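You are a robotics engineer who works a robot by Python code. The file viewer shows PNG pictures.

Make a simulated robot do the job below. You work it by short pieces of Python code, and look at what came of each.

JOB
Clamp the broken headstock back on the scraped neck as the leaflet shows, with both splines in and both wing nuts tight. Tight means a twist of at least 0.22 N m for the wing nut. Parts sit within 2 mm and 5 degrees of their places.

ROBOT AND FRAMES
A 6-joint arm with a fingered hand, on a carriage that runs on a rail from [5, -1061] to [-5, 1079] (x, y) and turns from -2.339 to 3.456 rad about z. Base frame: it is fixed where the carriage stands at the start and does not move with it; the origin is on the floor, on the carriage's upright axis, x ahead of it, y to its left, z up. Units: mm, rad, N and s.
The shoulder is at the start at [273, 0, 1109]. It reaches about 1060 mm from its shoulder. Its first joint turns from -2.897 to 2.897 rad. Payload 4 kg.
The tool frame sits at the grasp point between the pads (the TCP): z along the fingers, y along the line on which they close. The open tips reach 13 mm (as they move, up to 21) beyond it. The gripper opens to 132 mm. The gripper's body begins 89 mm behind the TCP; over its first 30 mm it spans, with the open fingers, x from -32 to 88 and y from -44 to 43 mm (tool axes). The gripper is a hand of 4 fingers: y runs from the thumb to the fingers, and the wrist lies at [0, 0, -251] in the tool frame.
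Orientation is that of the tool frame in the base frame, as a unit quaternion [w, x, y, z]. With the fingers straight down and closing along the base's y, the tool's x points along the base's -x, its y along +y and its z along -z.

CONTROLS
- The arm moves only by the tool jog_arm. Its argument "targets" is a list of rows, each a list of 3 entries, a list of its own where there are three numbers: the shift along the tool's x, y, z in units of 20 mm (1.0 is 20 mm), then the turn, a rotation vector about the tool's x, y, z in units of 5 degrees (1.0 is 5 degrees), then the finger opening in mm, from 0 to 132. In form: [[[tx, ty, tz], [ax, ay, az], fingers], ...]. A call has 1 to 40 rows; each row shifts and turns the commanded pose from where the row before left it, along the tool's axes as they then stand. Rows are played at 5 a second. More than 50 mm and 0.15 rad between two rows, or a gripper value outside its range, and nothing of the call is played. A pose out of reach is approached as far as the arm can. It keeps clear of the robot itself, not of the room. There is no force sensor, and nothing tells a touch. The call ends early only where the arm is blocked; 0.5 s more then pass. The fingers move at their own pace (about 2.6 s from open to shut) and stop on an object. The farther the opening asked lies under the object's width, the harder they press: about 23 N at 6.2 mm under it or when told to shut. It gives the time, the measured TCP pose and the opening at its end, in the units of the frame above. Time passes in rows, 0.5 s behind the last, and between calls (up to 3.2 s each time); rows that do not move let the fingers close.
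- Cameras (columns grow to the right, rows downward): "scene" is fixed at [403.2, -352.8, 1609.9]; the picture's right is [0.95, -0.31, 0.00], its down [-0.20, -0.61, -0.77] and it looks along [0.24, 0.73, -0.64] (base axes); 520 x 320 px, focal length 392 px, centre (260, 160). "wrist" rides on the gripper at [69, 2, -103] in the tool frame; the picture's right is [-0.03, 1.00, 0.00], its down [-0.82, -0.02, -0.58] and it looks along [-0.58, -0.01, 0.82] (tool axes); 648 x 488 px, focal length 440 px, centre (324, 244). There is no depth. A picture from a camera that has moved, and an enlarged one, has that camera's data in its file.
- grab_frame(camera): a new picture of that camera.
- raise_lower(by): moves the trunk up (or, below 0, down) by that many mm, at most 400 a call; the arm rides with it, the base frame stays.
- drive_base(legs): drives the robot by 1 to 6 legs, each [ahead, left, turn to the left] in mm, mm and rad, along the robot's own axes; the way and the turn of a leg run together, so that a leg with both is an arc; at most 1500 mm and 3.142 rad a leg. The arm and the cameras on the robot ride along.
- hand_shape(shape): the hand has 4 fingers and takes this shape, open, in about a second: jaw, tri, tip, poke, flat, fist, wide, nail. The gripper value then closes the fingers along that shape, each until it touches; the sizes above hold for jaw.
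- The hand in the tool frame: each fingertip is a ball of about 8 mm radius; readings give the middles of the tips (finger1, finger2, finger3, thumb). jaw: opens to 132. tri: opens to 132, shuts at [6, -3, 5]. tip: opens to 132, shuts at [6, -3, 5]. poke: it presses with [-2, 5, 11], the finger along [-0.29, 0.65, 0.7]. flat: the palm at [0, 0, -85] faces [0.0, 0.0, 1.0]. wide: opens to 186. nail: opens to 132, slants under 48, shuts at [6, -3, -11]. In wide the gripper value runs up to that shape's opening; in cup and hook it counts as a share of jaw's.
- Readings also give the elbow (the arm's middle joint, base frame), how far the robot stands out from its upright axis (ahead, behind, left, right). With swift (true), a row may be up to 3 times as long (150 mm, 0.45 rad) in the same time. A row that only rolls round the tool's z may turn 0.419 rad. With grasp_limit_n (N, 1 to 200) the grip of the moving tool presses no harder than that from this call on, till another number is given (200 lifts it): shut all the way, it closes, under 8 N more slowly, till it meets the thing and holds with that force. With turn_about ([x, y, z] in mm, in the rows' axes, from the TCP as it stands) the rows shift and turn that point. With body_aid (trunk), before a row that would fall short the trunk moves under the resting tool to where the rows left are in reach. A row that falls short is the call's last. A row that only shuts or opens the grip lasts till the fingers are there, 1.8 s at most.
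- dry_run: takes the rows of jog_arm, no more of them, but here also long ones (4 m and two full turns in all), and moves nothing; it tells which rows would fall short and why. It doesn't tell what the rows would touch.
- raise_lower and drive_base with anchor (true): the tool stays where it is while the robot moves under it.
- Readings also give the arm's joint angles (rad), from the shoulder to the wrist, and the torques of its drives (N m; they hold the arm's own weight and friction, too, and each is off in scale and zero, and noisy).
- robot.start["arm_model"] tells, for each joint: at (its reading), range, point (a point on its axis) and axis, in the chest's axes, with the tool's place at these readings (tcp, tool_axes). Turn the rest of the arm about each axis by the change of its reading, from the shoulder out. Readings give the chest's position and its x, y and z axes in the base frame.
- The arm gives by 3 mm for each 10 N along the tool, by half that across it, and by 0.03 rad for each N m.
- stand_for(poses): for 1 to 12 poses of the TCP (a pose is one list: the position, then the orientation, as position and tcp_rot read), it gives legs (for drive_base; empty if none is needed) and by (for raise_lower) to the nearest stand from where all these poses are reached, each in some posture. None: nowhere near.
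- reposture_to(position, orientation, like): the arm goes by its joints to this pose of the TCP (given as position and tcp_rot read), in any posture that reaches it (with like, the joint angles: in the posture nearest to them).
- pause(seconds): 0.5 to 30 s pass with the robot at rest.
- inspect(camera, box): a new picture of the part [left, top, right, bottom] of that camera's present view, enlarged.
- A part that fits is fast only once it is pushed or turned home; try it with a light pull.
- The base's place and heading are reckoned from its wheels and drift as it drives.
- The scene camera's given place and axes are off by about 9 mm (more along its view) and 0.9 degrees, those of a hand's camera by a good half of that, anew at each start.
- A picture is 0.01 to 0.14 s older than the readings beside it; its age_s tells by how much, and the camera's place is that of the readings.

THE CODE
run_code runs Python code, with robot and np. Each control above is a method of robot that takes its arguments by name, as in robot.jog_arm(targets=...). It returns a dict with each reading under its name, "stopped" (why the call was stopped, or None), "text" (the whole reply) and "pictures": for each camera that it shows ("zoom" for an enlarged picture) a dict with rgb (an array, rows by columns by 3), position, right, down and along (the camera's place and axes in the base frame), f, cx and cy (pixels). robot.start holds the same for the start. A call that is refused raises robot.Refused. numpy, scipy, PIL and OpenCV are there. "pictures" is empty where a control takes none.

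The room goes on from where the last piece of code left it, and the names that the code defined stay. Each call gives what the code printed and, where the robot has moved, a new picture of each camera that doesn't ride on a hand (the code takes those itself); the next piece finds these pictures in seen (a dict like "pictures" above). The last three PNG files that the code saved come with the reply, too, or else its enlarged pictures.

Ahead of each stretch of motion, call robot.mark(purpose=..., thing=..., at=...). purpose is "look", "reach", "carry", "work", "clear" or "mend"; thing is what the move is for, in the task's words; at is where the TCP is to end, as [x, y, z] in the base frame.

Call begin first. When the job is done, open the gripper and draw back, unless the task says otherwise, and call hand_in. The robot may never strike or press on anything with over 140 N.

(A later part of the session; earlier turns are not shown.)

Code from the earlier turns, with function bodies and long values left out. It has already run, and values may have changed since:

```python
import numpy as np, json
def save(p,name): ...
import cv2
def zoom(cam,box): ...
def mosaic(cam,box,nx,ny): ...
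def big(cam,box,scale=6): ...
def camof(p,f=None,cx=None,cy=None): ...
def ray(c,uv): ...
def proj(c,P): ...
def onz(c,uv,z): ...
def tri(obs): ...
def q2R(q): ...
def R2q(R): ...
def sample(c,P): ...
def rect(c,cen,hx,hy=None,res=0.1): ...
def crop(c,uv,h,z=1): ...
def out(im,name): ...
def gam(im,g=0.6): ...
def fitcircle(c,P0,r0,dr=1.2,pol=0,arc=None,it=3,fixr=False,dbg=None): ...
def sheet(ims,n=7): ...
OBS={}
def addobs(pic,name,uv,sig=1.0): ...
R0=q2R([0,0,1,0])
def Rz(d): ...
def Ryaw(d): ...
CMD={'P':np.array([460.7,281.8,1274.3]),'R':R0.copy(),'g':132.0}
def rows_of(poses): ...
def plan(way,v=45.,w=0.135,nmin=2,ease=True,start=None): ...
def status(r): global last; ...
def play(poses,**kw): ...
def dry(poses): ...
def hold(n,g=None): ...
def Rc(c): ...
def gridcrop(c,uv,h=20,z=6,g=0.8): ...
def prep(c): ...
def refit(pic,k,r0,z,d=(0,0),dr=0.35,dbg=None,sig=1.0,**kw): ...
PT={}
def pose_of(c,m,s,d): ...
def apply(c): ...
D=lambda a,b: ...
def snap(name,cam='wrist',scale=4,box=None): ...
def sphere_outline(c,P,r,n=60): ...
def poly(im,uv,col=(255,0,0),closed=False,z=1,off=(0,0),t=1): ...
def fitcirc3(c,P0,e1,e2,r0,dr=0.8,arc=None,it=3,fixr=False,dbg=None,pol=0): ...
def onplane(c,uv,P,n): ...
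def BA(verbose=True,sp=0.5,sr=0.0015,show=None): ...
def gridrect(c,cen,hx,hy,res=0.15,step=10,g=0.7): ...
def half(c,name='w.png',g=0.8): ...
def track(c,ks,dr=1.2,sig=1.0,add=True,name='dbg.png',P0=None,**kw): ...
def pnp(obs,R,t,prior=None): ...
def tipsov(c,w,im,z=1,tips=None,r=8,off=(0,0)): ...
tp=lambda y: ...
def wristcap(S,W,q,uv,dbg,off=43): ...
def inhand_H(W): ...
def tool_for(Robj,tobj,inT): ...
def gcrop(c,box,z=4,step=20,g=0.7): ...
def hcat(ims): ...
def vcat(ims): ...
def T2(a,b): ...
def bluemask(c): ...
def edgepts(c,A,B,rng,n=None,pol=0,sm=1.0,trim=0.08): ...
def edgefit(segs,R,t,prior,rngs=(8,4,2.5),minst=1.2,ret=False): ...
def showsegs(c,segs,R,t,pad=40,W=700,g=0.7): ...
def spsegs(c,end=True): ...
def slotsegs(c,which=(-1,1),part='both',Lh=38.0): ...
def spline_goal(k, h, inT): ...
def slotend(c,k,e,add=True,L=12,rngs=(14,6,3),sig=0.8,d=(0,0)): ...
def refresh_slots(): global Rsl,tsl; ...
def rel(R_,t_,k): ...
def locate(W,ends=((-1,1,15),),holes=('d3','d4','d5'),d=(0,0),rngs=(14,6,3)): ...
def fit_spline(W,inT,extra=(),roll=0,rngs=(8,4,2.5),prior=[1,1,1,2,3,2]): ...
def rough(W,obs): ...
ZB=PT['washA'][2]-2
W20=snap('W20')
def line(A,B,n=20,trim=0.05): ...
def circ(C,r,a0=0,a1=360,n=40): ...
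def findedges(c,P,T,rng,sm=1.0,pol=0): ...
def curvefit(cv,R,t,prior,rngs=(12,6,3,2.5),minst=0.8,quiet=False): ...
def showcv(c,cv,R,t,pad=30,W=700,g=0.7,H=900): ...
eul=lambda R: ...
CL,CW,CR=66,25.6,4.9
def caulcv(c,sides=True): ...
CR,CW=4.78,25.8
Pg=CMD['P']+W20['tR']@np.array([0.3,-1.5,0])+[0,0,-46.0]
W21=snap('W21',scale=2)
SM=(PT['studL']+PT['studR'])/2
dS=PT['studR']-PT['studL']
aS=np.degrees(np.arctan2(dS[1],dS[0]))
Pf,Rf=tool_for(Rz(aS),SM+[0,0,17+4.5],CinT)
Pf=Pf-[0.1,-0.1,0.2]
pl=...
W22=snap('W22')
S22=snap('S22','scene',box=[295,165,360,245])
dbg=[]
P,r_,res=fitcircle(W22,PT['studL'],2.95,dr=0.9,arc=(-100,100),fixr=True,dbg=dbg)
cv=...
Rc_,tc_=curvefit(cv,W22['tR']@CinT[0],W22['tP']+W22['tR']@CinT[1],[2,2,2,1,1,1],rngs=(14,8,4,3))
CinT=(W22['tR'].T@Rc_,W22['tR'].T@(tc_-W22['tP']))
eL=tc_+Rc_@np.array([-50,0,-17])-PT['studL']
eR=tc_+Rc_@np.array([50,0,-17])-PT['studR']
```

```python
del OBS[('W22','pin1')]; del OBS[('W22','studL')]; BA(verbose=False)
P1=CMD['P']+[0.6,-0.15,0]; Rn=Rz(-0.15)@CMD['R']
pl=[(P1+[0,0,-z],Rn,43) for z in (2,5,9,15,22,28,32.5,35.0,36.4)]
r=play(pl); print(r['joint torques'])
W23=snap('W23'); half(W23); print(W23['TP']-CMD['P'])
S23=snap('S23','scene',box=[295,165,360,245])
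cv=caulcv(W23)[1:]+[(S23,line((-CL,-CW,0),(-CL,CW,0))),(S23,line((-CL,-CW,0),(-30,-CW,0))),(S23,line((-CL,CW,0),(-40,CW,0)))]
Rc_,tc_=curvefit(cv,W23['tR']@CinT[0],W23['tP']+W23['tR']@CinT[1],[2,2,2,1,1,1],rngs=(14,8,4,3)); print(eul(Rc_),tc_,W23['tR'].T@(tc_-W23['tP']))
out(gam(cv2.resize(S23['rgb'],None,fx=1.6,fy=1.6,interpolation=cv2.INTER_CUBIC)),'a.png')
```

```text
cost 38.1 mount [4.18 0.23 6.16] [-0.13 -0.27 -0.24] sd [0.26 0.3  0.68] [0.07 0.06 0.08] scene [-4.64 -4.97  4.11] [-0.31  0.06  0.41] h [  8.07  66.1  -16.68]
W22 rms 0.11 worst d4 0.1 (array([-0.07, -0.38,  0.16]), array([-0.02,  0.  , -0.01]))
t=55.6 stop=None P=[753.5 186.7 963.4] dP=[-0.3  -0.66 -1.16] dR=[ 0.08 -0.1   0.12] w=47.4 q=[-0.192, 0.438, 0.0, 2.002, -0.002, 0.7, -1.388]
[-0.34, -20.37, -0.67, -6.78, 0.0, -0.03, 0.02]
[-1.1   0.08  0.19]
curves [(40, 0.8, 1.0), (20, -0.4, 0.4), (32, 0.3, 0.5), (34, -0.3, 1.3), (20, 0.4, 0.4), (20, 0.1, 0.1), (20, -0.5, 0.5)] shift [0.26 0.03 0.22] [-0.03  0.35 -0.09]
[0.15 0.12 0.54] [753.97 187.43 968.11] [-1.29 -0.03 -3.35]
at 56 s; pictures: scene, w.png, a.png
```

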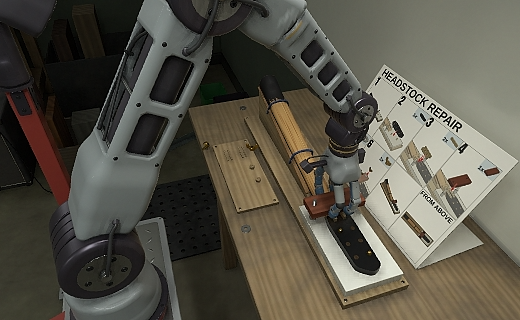

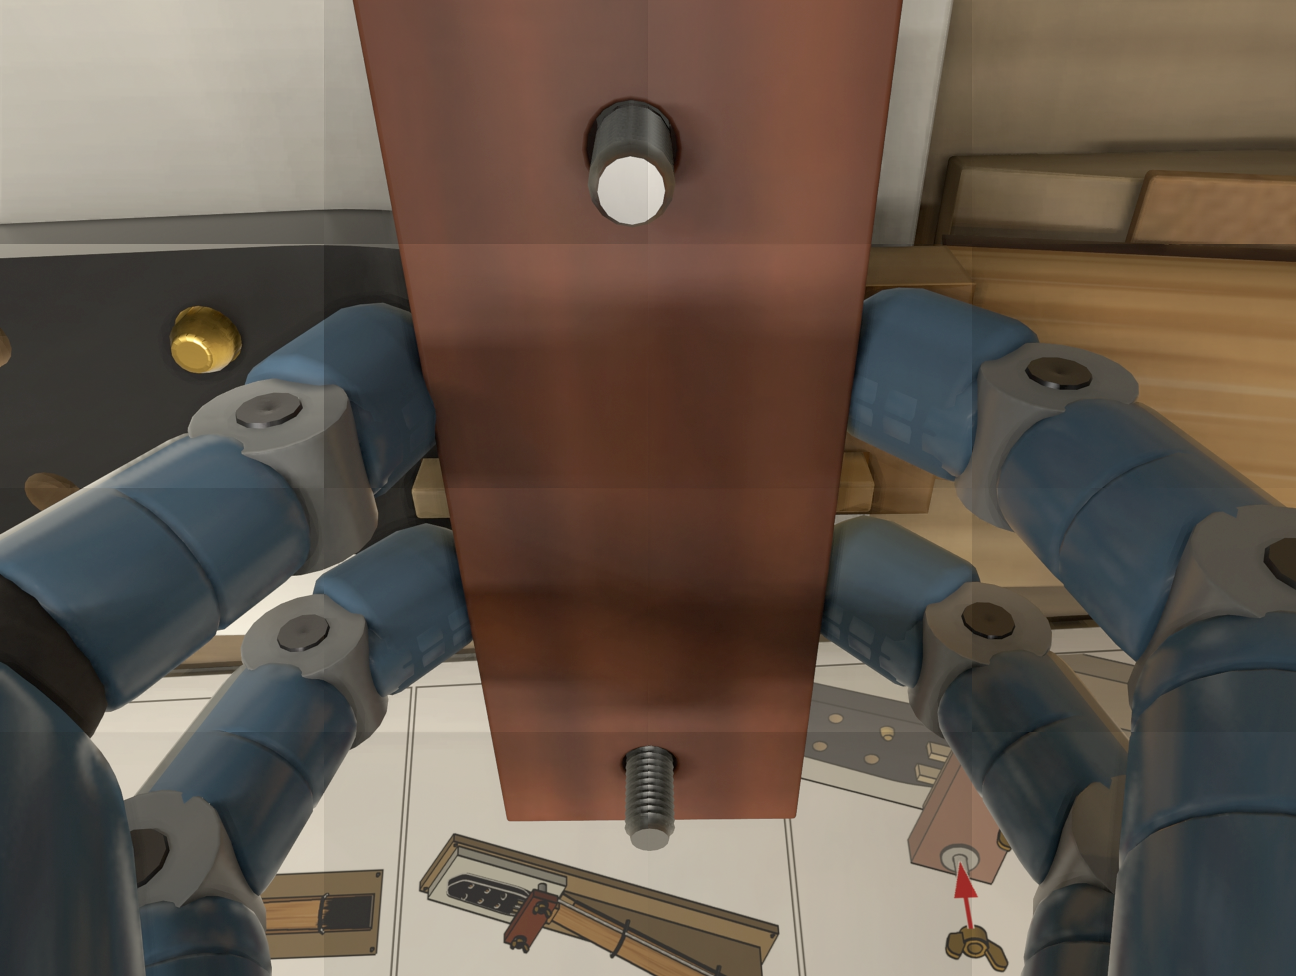

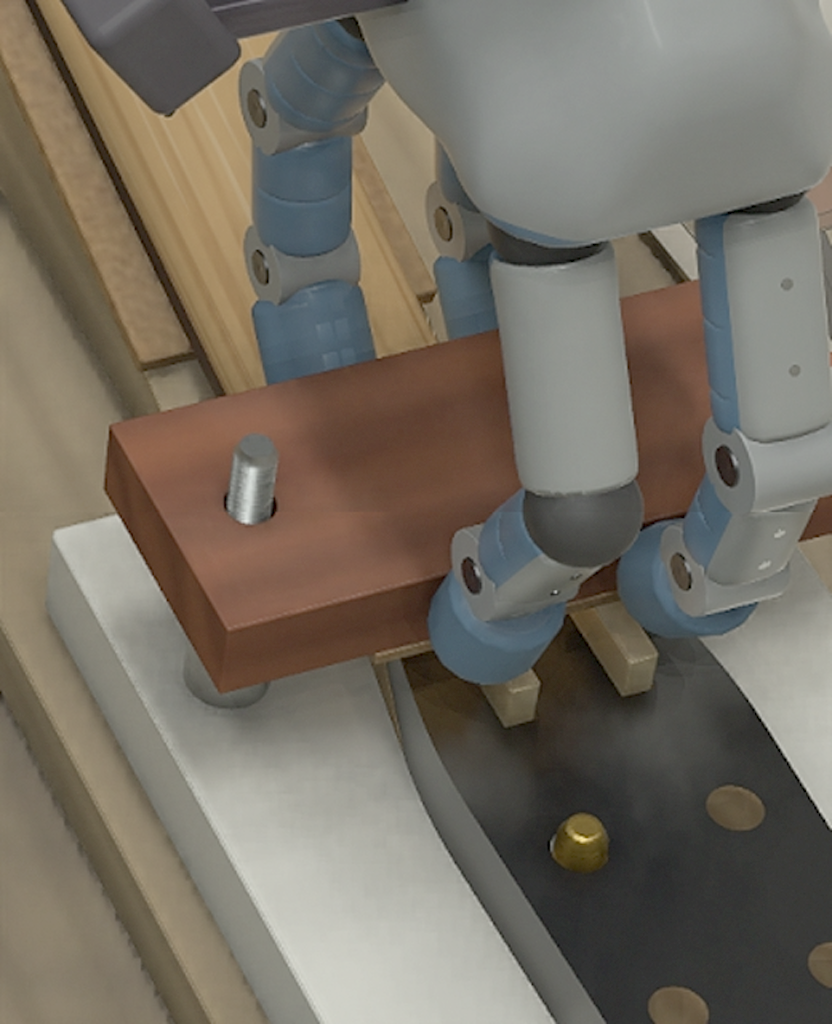

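```python
P=CMD['P'].copy()
robot.mark(purpose='clear',thing='caul',at=(P+[0,0,45]).tolist())
play(hold(1,62))
wA=PT['washA'].copy()
robot.mark(purpose='reach',thing='washer',at=[wA[0]+6,wA[1]+3,880])
pl=plan([(P+[0,0,28],None,66),(P+[-22,5,48],Ryaw(0),75),([620,220,1000],None,95),([wA[0]+8,wA[1]+2,950],None,110)],v=[18,25,42,35]); dry(pl)
r=play(pl)
r=robot.hand_shape(shape='nail'); CMD['g']=132; status(r); print(r['text'])
W24=snap('W24',scale=2); half(W24)
S24=snap('S24','scene',box=[205,170,400,290]); out(gam(S24['rgb'],.7),'s.png')
```

```text
t=56.8 stop=None P=[753.5 186.8 963.5] dP=[-0.3  -0.56 -1.06] dR=[ 0.08 -0.22  0.12] w=61.4 q=[-0.192, 0.438, 0.0, 2.002, -0.003, 0.698, -1.388]
10 every row is in reach
fingertips at the last pose, as now bent (base frame): [[544.0, 277.0, 944.0], [580.0, 277.0, 944.0], [580.0, 200.0, 944.0], [544.0, 199.0, 944.0]]
t=59.2 stop=None P=[561.  238.9 947.9] dP=[-1.97  1.18 -2.1 ] dR=[-0.11 -0.23  0.11] w=101.3 q=[-0.464, 0.188, 0.0, 2.491, -0.009, 0.459, -1.1]
t=60.2 stop=None P=[561.2 238.9 948.2] dP=[-1.77  1.18 -1.8 ] dR=[-0.11 -0.23  0.11] w=131.5 q=[-0.464, 0.188, 0.0, 2.489, -0.005, 0.461, -1.103]
t: 60.2
position: [561.2, 238.9, 948.2]
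tcp_rot: [0.002, -0.001, 1.0, -0.001]
grip_width: 131.5
shape: nail
fingertips: [[17.7, 73.6, 4.6], [-17.8, 74.1, 5.3], [-18.1, -73.8, 5.6], [17.6, -73.6, 5.2]]
joint angles: [-0.464, 0.188, 0.0, 2.489, -0.005, 0.461, -1.103]
joint torques: [-0.54, -12.8, -0.47, -4.81, -0.04, 0.08, 0.04]
elbow: [378.5, 148.0, 1519.9]
trunk travel left (down, up): [-425.0, 203.0]
robot x, y, heading: [0.8, 91.6, 0.007]
stands out: [624.0, 300.0, 1216.0, 1385.0]
chest position: [273.0, 95.0, 1109.7]
chest axes: [[1.0, 0.0001, 0.0], [-0.0001, 1.0, 0.0], [0.0, 0.0, 1.0]]
at 60 s; pictures: scene, w.png, s.png
```

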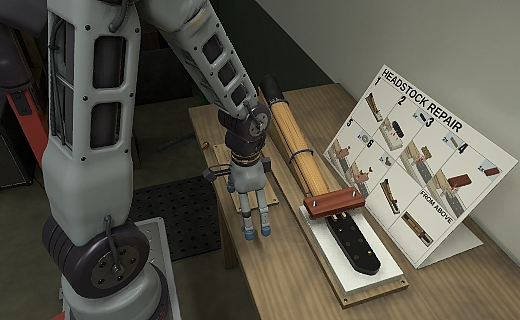

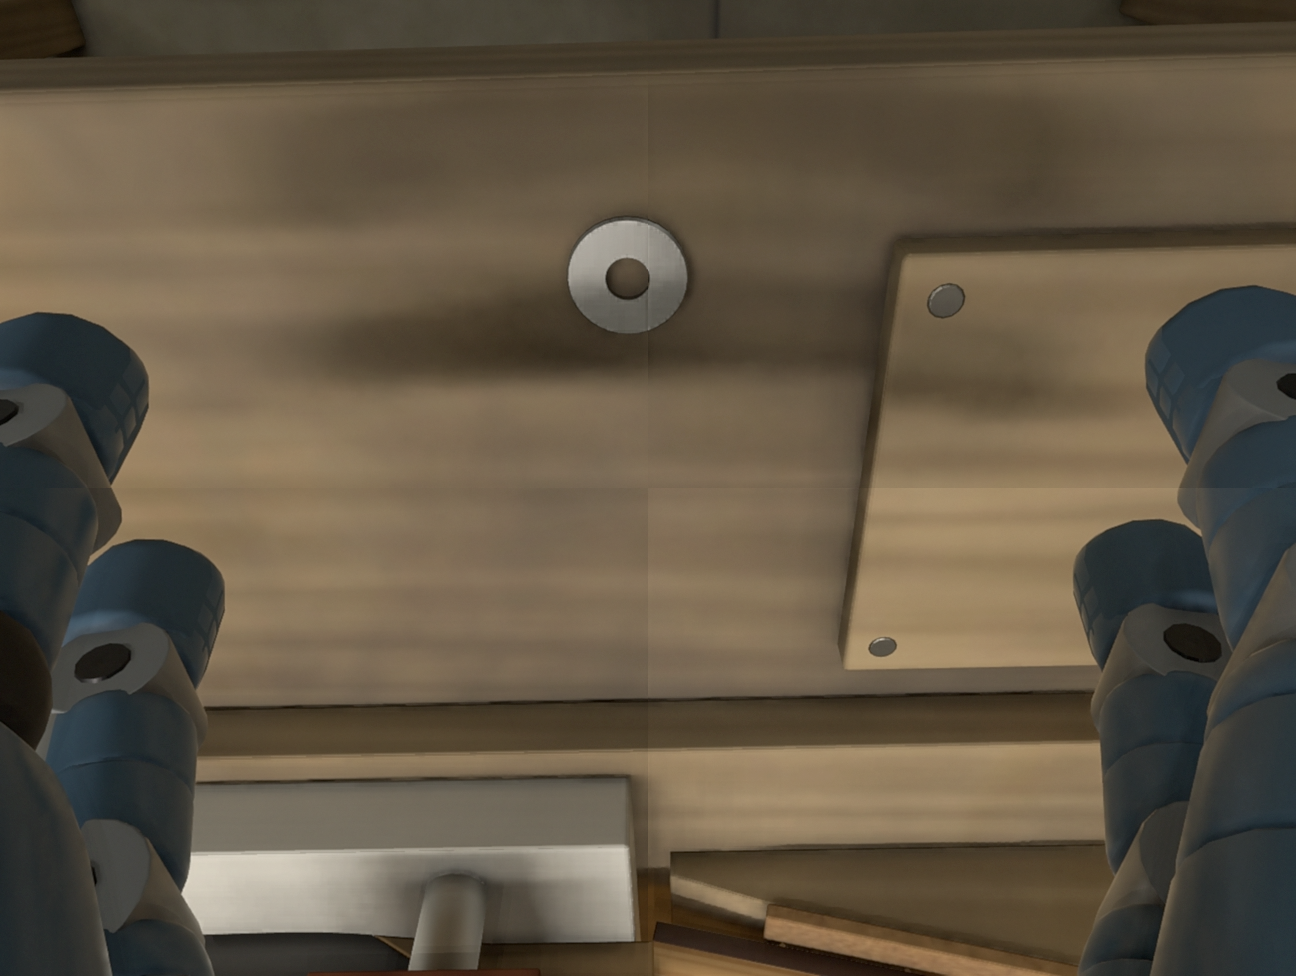

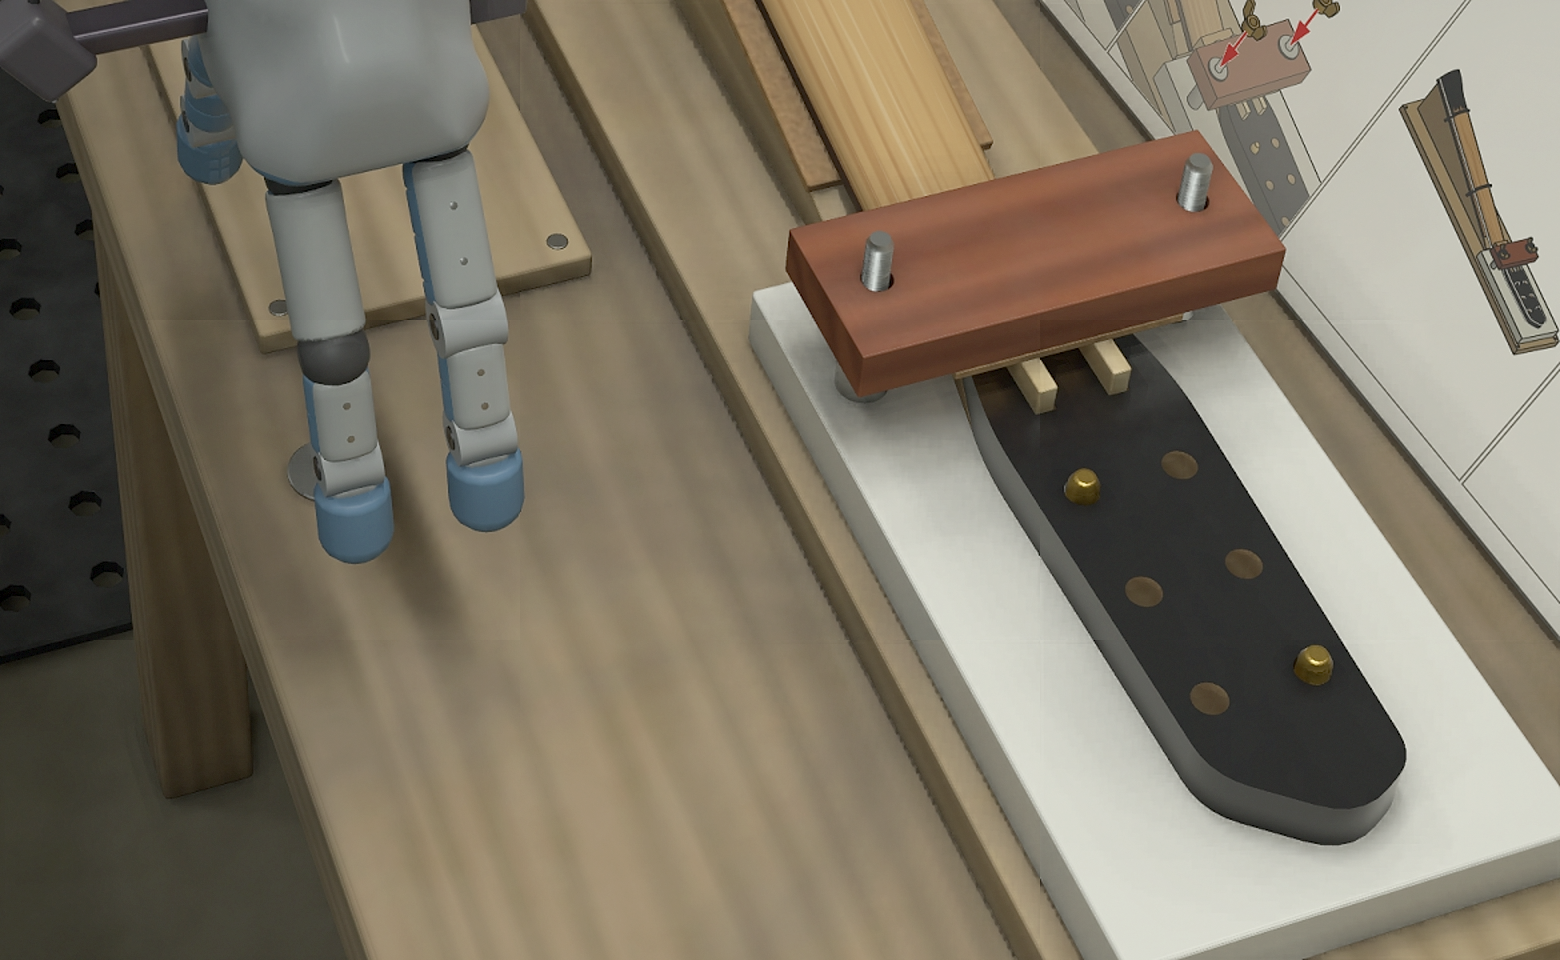

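```python
P=CMD['P'].copy(); T=np.array([wA[0]+7,wA[1]+3,915])
pl=[(P+(T-P)*s,CMD['R'],34) for s in (0.05,0.15,0.28,0.42,0.56,0.7,0.83,0.93,1,1)]
r=play(pl); print(r['fingertips'],r['grip_width'])
W25=snap('W25'); half(W25)
S25=snap('S25','scene',box=[215,190,280,250]); out(gam(cv2.resize(S25['rgb'],None,fx=2,fy=2,interpolation=cv2.INTER_CUBIC),.7)[:1000],'s.png')
```

```text
t=62.6 stop=None P=[562.4 238.1 914.6] dP=[ 0.43 -0.62 -0.4 ] dR=[-0.11 -0.23  0.11] w=33.5 q=[-0.466, 0.284, 0.0, 2.51, -0.007, 0.346, -1.1]
[[18.4, 22.6, -10.5], [-18.4, 22.8, -10.5], [-17.7, -22.9, -10.6], [18.1, -27.9, -11.5]] 33.5
at 63 s; pictures: scene, w.png, s.png
```

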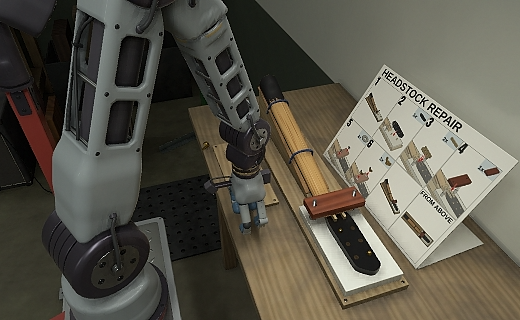

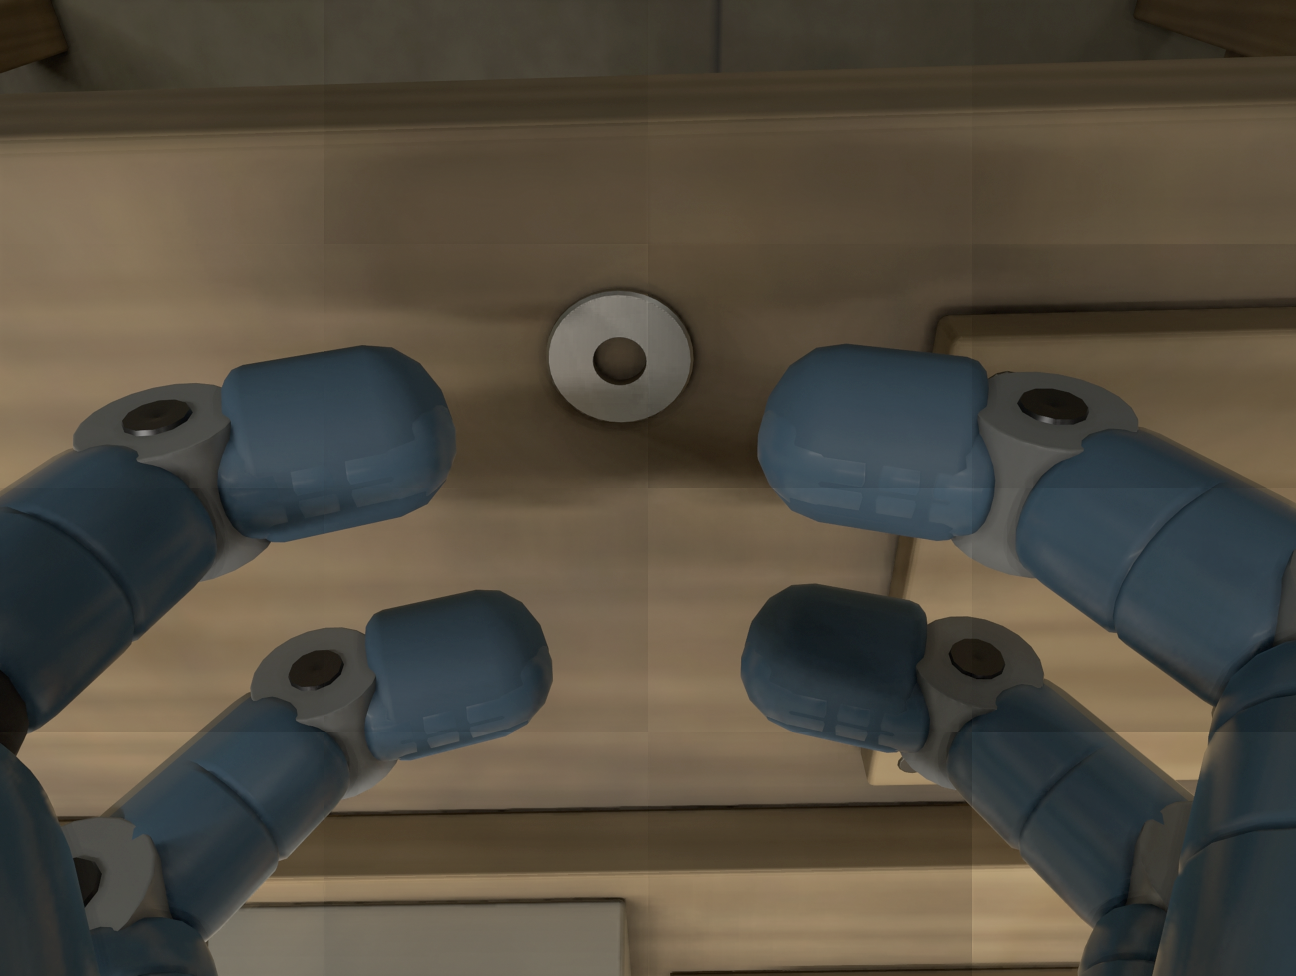

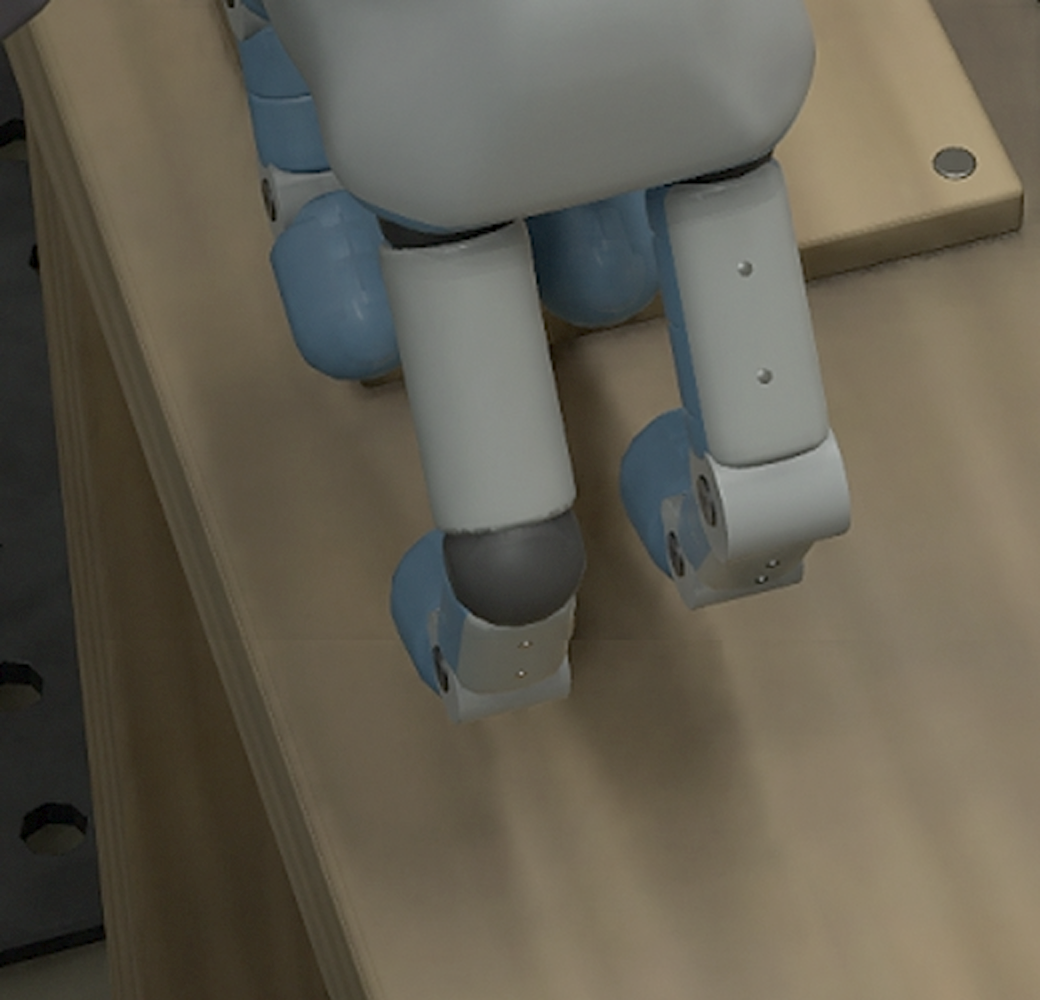

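```python
for nm,uv,e in (('f1 distal',(1052,407),26.1),('f2 distal',(976,658),-9.9),('thumb distal',(157,417),26.1),('f3',(316,669),-9.9)):
    print(nm,W25['tR'].T@(onplane(W25,np.array(uv)*2,W25['tP']+W25['tR'][:,0]*e,W25['tR'][:,0])-W25['tP']))
print('tray corner',onz(W25,(2*950,2*335),891.5),'table edge',onz(W25,(1296,2*117),ZB))
P0=onz(W25,(2*620,2*360),wA[2])
print(fitcircle(W25,P0,4.2,dr=.6),fitcircle(W25,P0,11.6,dr=.6))
WO,WI=11.6,4.25
def washcv(c,arcs=None): return [(c,circ((0,0,0),WI))]+[(c,circ((0,0,0),WO,a,b,20)) for a,b in (arcs or [(0,180),(180,360)])]
Pw,_,_=fitcircle(W25,P0,4.2,dr=.6); print(Pw,W25['tR'].T@(Pw-W25['tP']),W25['TP']-CMD['P'])
out(gam(crop(W25,(1240,720),200,2)),'a.png')
```

```text
f1 distal [ 26.1   43.12 -17.99]
f2 distal [ -9.9   41.9  -19.01]
thumb distal [ 26.1  -51.1  -16.18]
f3 [ -9.9  -42.01 -18.89]
tray corner [546.81 284.91 891.5 ] table edge [517.05 239.96 881.71]
(array([554.32, 234.59, 883.67]), np.float64(4.385446264387132), np.float64(0.0007523387966892336)) (array([554.35, 234.58, 883.67]), np.float64(11.571010930960266), np.float64(0.004217040679036513))
[554.32 234.59 883.67] [ 6.48 -3.74 32.21] [-1.27 -0.36  0.9 ]
at 63 s; pictures: a.png
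```

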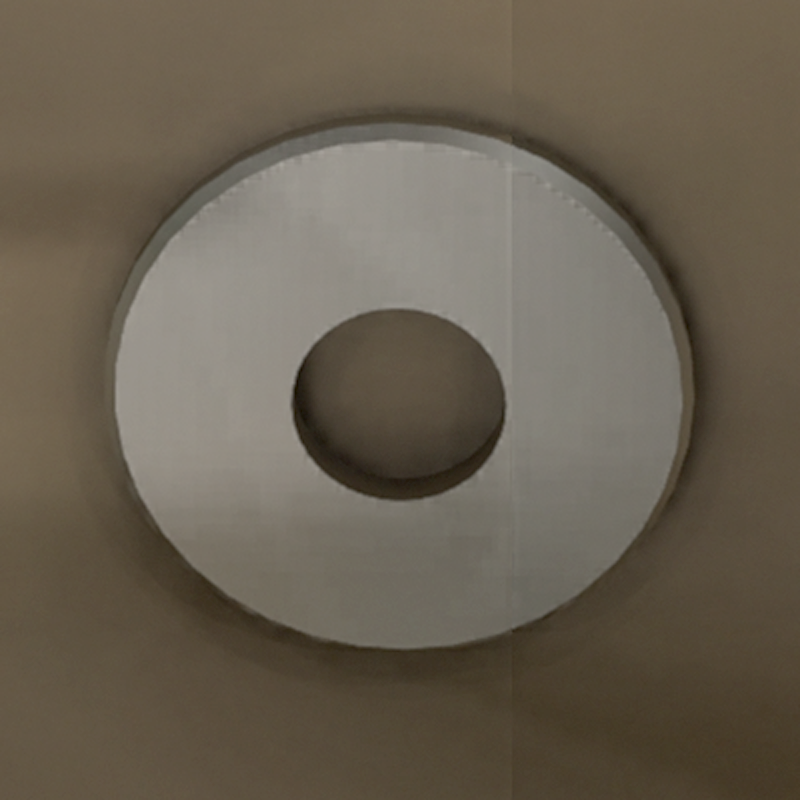

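```python
PIN=np.array([18.2,-2.65,0]); Rw=Ryaw(-50)
T=wA-Rw@PIN+[0.3,-0.4,0]; T[2]=ZB-3+4.0
pl=plan([(T+[0,0,14],Rw,34),(T,None,34)],v=[20,8]); dry(pl)
r=play(pl); print(r['fingertips'],r['joint torques'])
W26=snap('W26',box=[162,0,486,488]); half(W26)
Pw,r_,_=fitcircle(W26,wA,4.4,dr=1.5); Po,ro,_=fitcircle(W26,Pw,11.6,dr=.7); print(Pw,r_,ro,W26['tR'].T@(Pw-W26['tP']),W26['TP']-CMD['P'])
S26=snap('S26','scene',box=[215,205,280,245]); out(gam(cv2.resize(S26['rgb'],None,fx=2,fy=2,interpolation=cv2.INTER_CUBIC),.7),'s.png')
out(gam(W26['rgb'][400:1400]),'w.png')
```

```text
10 every row is in reach
fingertips at the last pose, as now bent (base frame): [[576.0, 252.0, 893.0], [598.0, 224.0, 893.0], [563.0, 194.0, 893.0], [536.0, 219.0, 893.0]]
t=65.0 stop=None P=[569.3 223.  881.4] dP=[ 0.3  -0.08 -1.31] dR=[-0.1   0.05  0.1 ] w=33.3 q=[-0.412, 0.382, 0.0, 2.519, -0.005, 0.243, -0.281]
[[18.0, 24.1, -11.7], [-17.7, 26.0, -11.0], [-18.6, -24.7, -10.2], [17.9, -25.1, -11.0]] [-0.42, -15.87, -0.47, -2.74, -0.08, 0.04, -0.03]
[554.85 235.71 883.67] 4.35318182953557 11.849576032249063 [18.33 -3.08 -1.22] [ 0.01  0.59 -0.25]
at 65 s; pictures: scene, s.png, w.png
```

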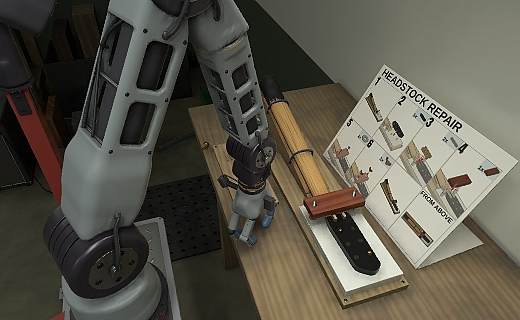

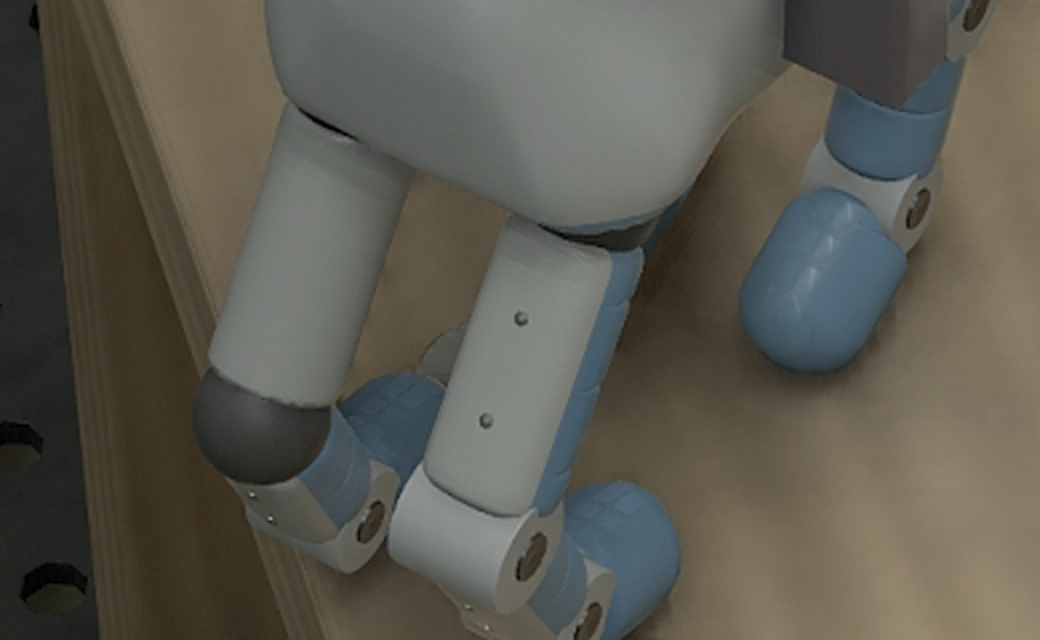

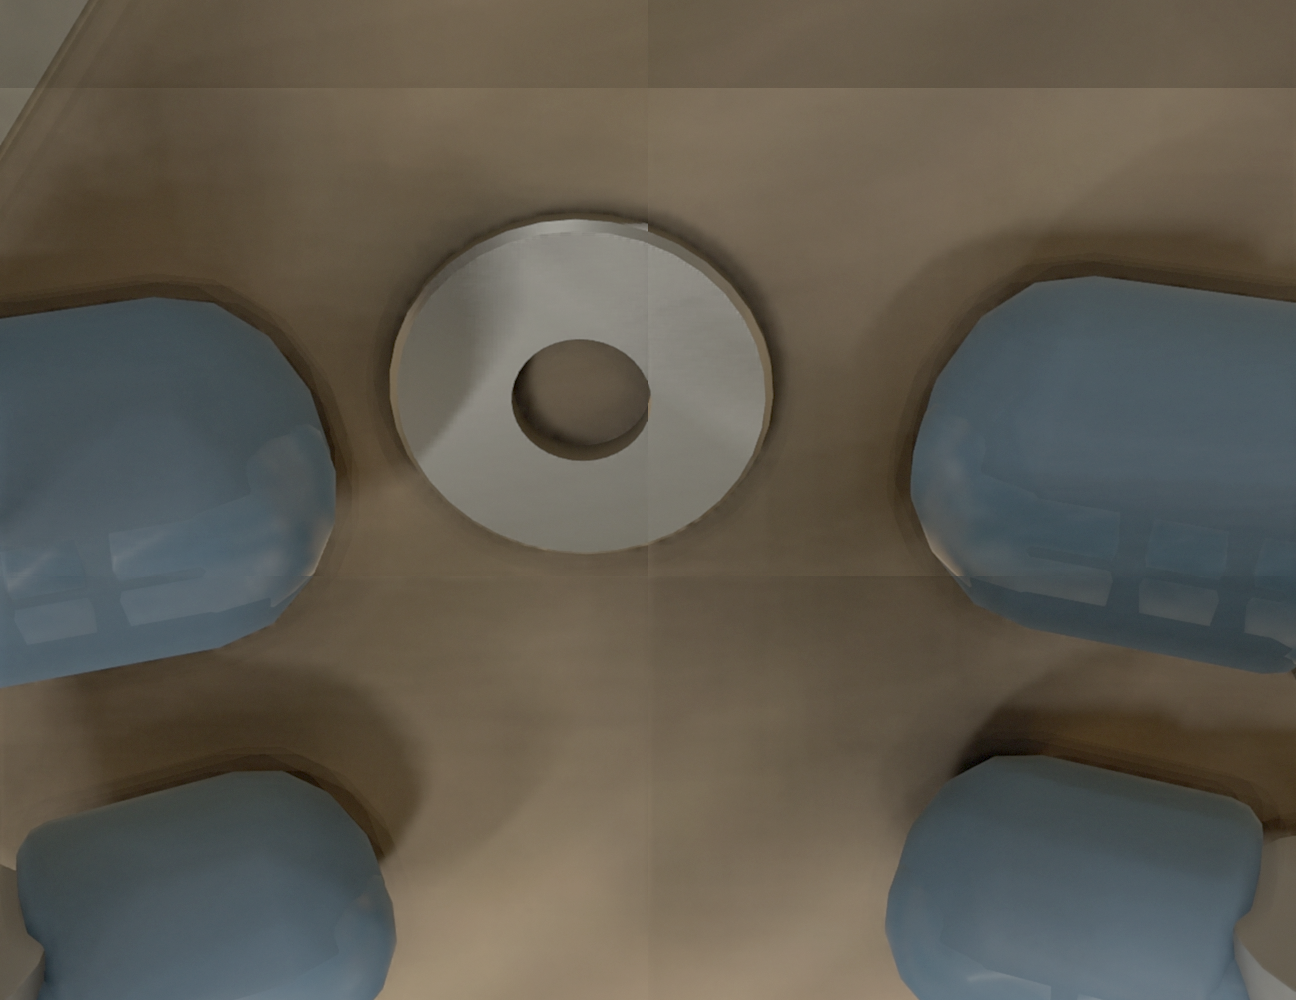

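```python
T=CMD['P']+CMD['R']@np.array([0.2,-2.5,0])
r=play([(T+[0,0,-1.5],Rw,34),(T+[0,0,-4],Rw,34),(T+[0,0,-6],Rw,34)]); print(r['fingertips'],r['joint torques'])
W27=snap('W27',box=[162,122,486,366])
Pw,r_,_=fitcircle(W27,wA,4.4,dr=1.5); print(Pw,r_,W27['tR'].T@(Pw-W27['tP']),W27['TP']-CMD['P'])
out(gam(W27['rgb']),'w.png')
```

```text
t=65.8 stop=None P=[567.9 222.3 878.5] dP=[0.95 0.67 1.79] dR=[-0.1   0.05  0.1 ] w=33.3 q=[-0.41, 0.391, 0.0, 2.527, -0.007, 0.223, -0.283]
[[17.6, 25.0, -10.9], [-17.7, 26.0, -11.0], [-18.6, -24.7, -10.2], [17.9, -25.1, -11.0]] [0.18, -14.0, -0.76, -2.47, -0.04, 0.0, -0.02]
[554.95 234.47 883.67] 4.452846350455963 [16.62 -0.58 -3.63] [-0.84  0.51  3.35]
at 66 s; pictures: scene, w.png
```

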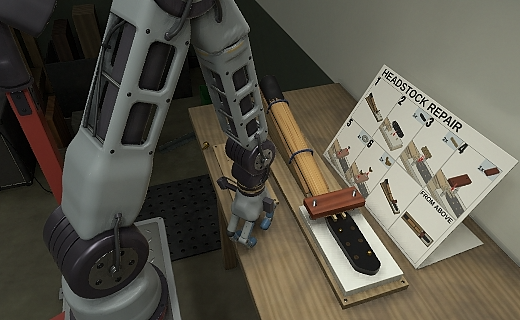

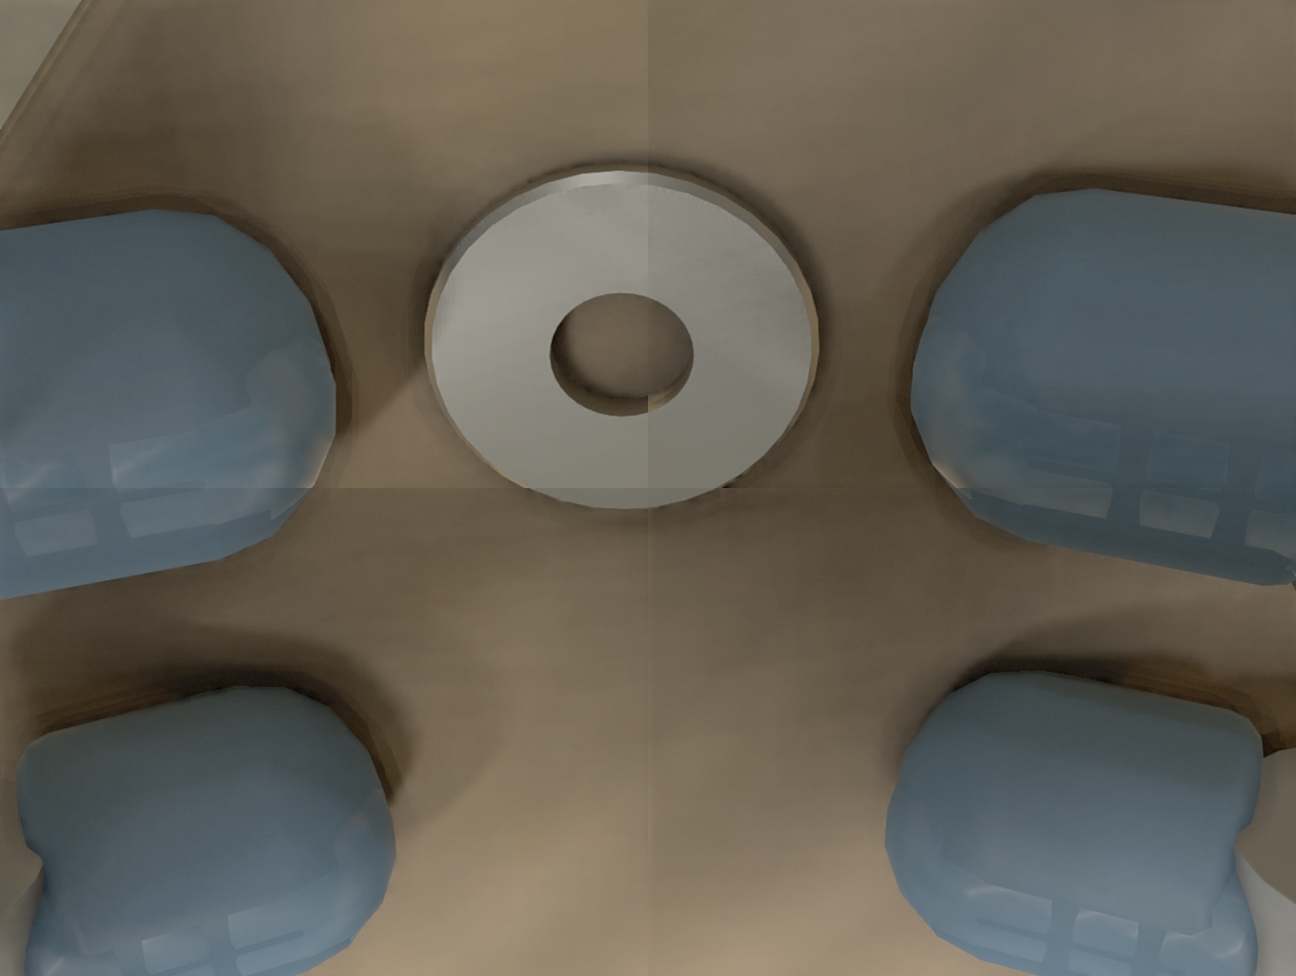

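```python
r=play(hold(1,0),grasp_limit_n=5); print(r['fingertips'],r['joint torques'])
W28=snap('W28',box=[162,122,486,366]); out(gam(W28['rgb']),'a.png')
```

```text
t=66.7 stop=None P=[566.6 221.1 875.4] dP=[-0.35 -0.53 -1.31] dR=[-0.06  0.15  0.1 ] w=19.2 q=[-0.41, 0.393, 0.0, 2.527, -0.005, 0.223, -0.286]
[[18.0, 15.8, -10.9], [-17.9, 14.9, -11.5], [-18.2, -14.3, -10.5], [18.0, -17.7, -10.8]] [0.02, -14.99, -0.4, -2.89, 0.06, 0.03, 0.03]
at 67 s; pictures: scene, a.png
```

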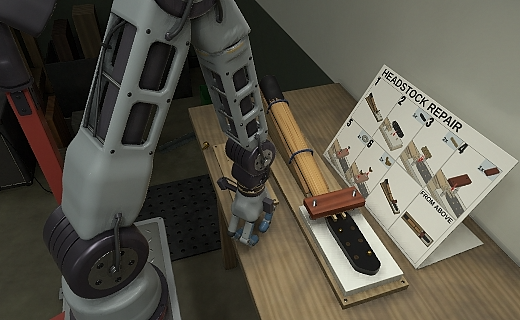

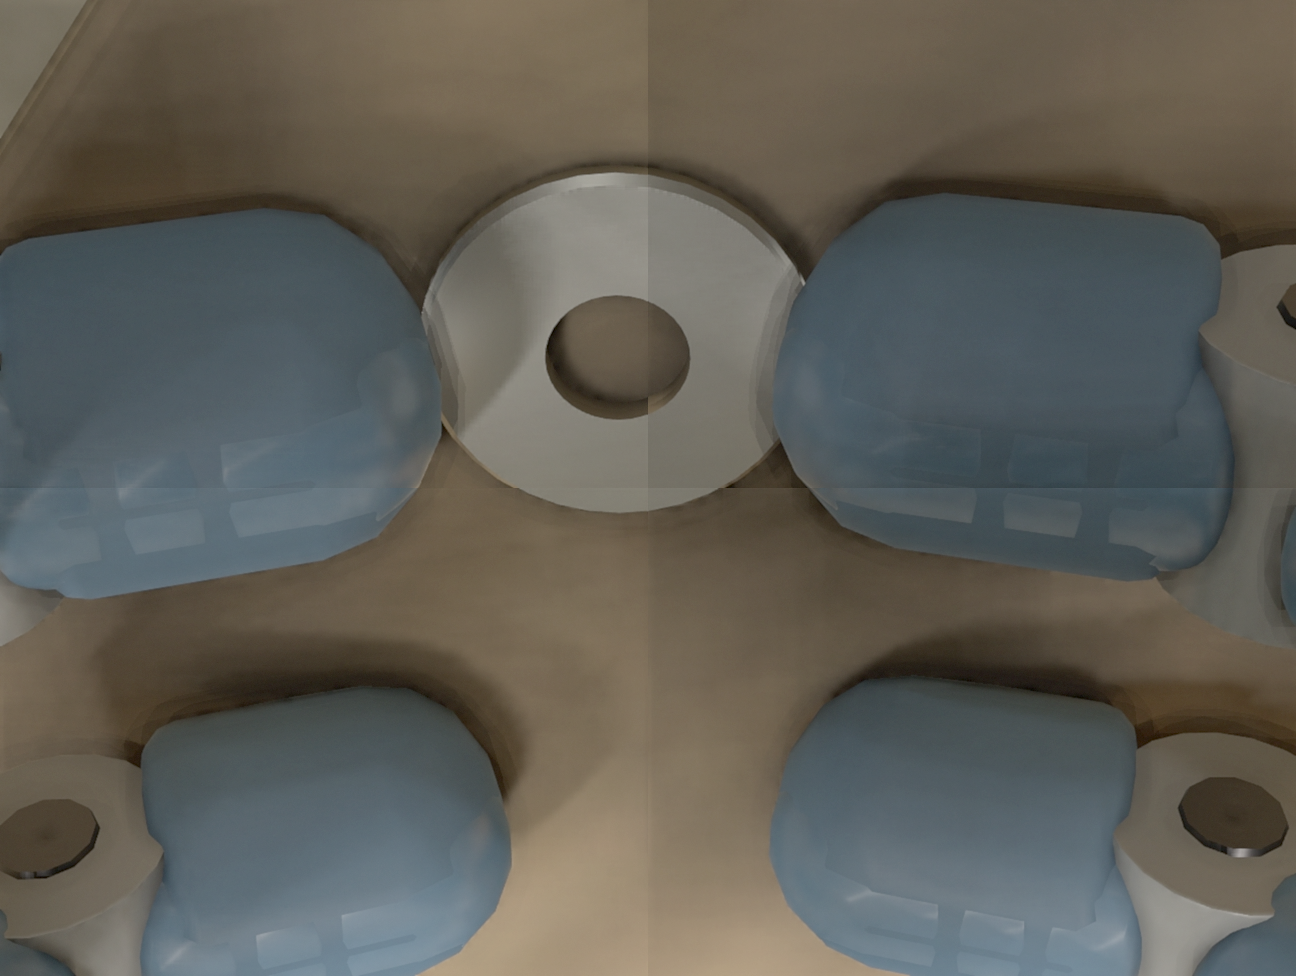

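```python
robot.mark(purpose='carry',thing='washer',at=[818,176,968])
P=CMD['P'].copy()
r=play([(P+[0,0,z],Rw,0) for z in (5,13,21,29)]); print(r['fingertips'],r['joint torques'])
W29=snap('W29',box=[162,122,486,366]); out(gam(W29['rgb']),'a.png')
S29=snap('S29','scene',box=[215,195,280,235]); out(gam(cv2.resize(S29['rgb'],None,fx=2,fy=2,interpolation=cv2.INTER_CUBIC),.7),'s.png')
```

```text
t=68.0 stop=None P=[566.8 222.  902.3] dP=[-0.15  0.37 -3.41] dR=[-0.1   0.05  0.1 ] w=0.0 q=[-0.41, 0.309, 0.0, 2.52, -0.005, 0.312, -0.284]
[[18.3, 8.6, -11.3], [-18.0, 6.3, -10.2], [-18.0, -6.5, -10.0], [17.7, -8.7, -11.2]] [-0.62, -13.86, -0.53, -3.8, -0.05, 0.06, 0.04]
at 68 s; pictures: scene, a.png, s.png
```

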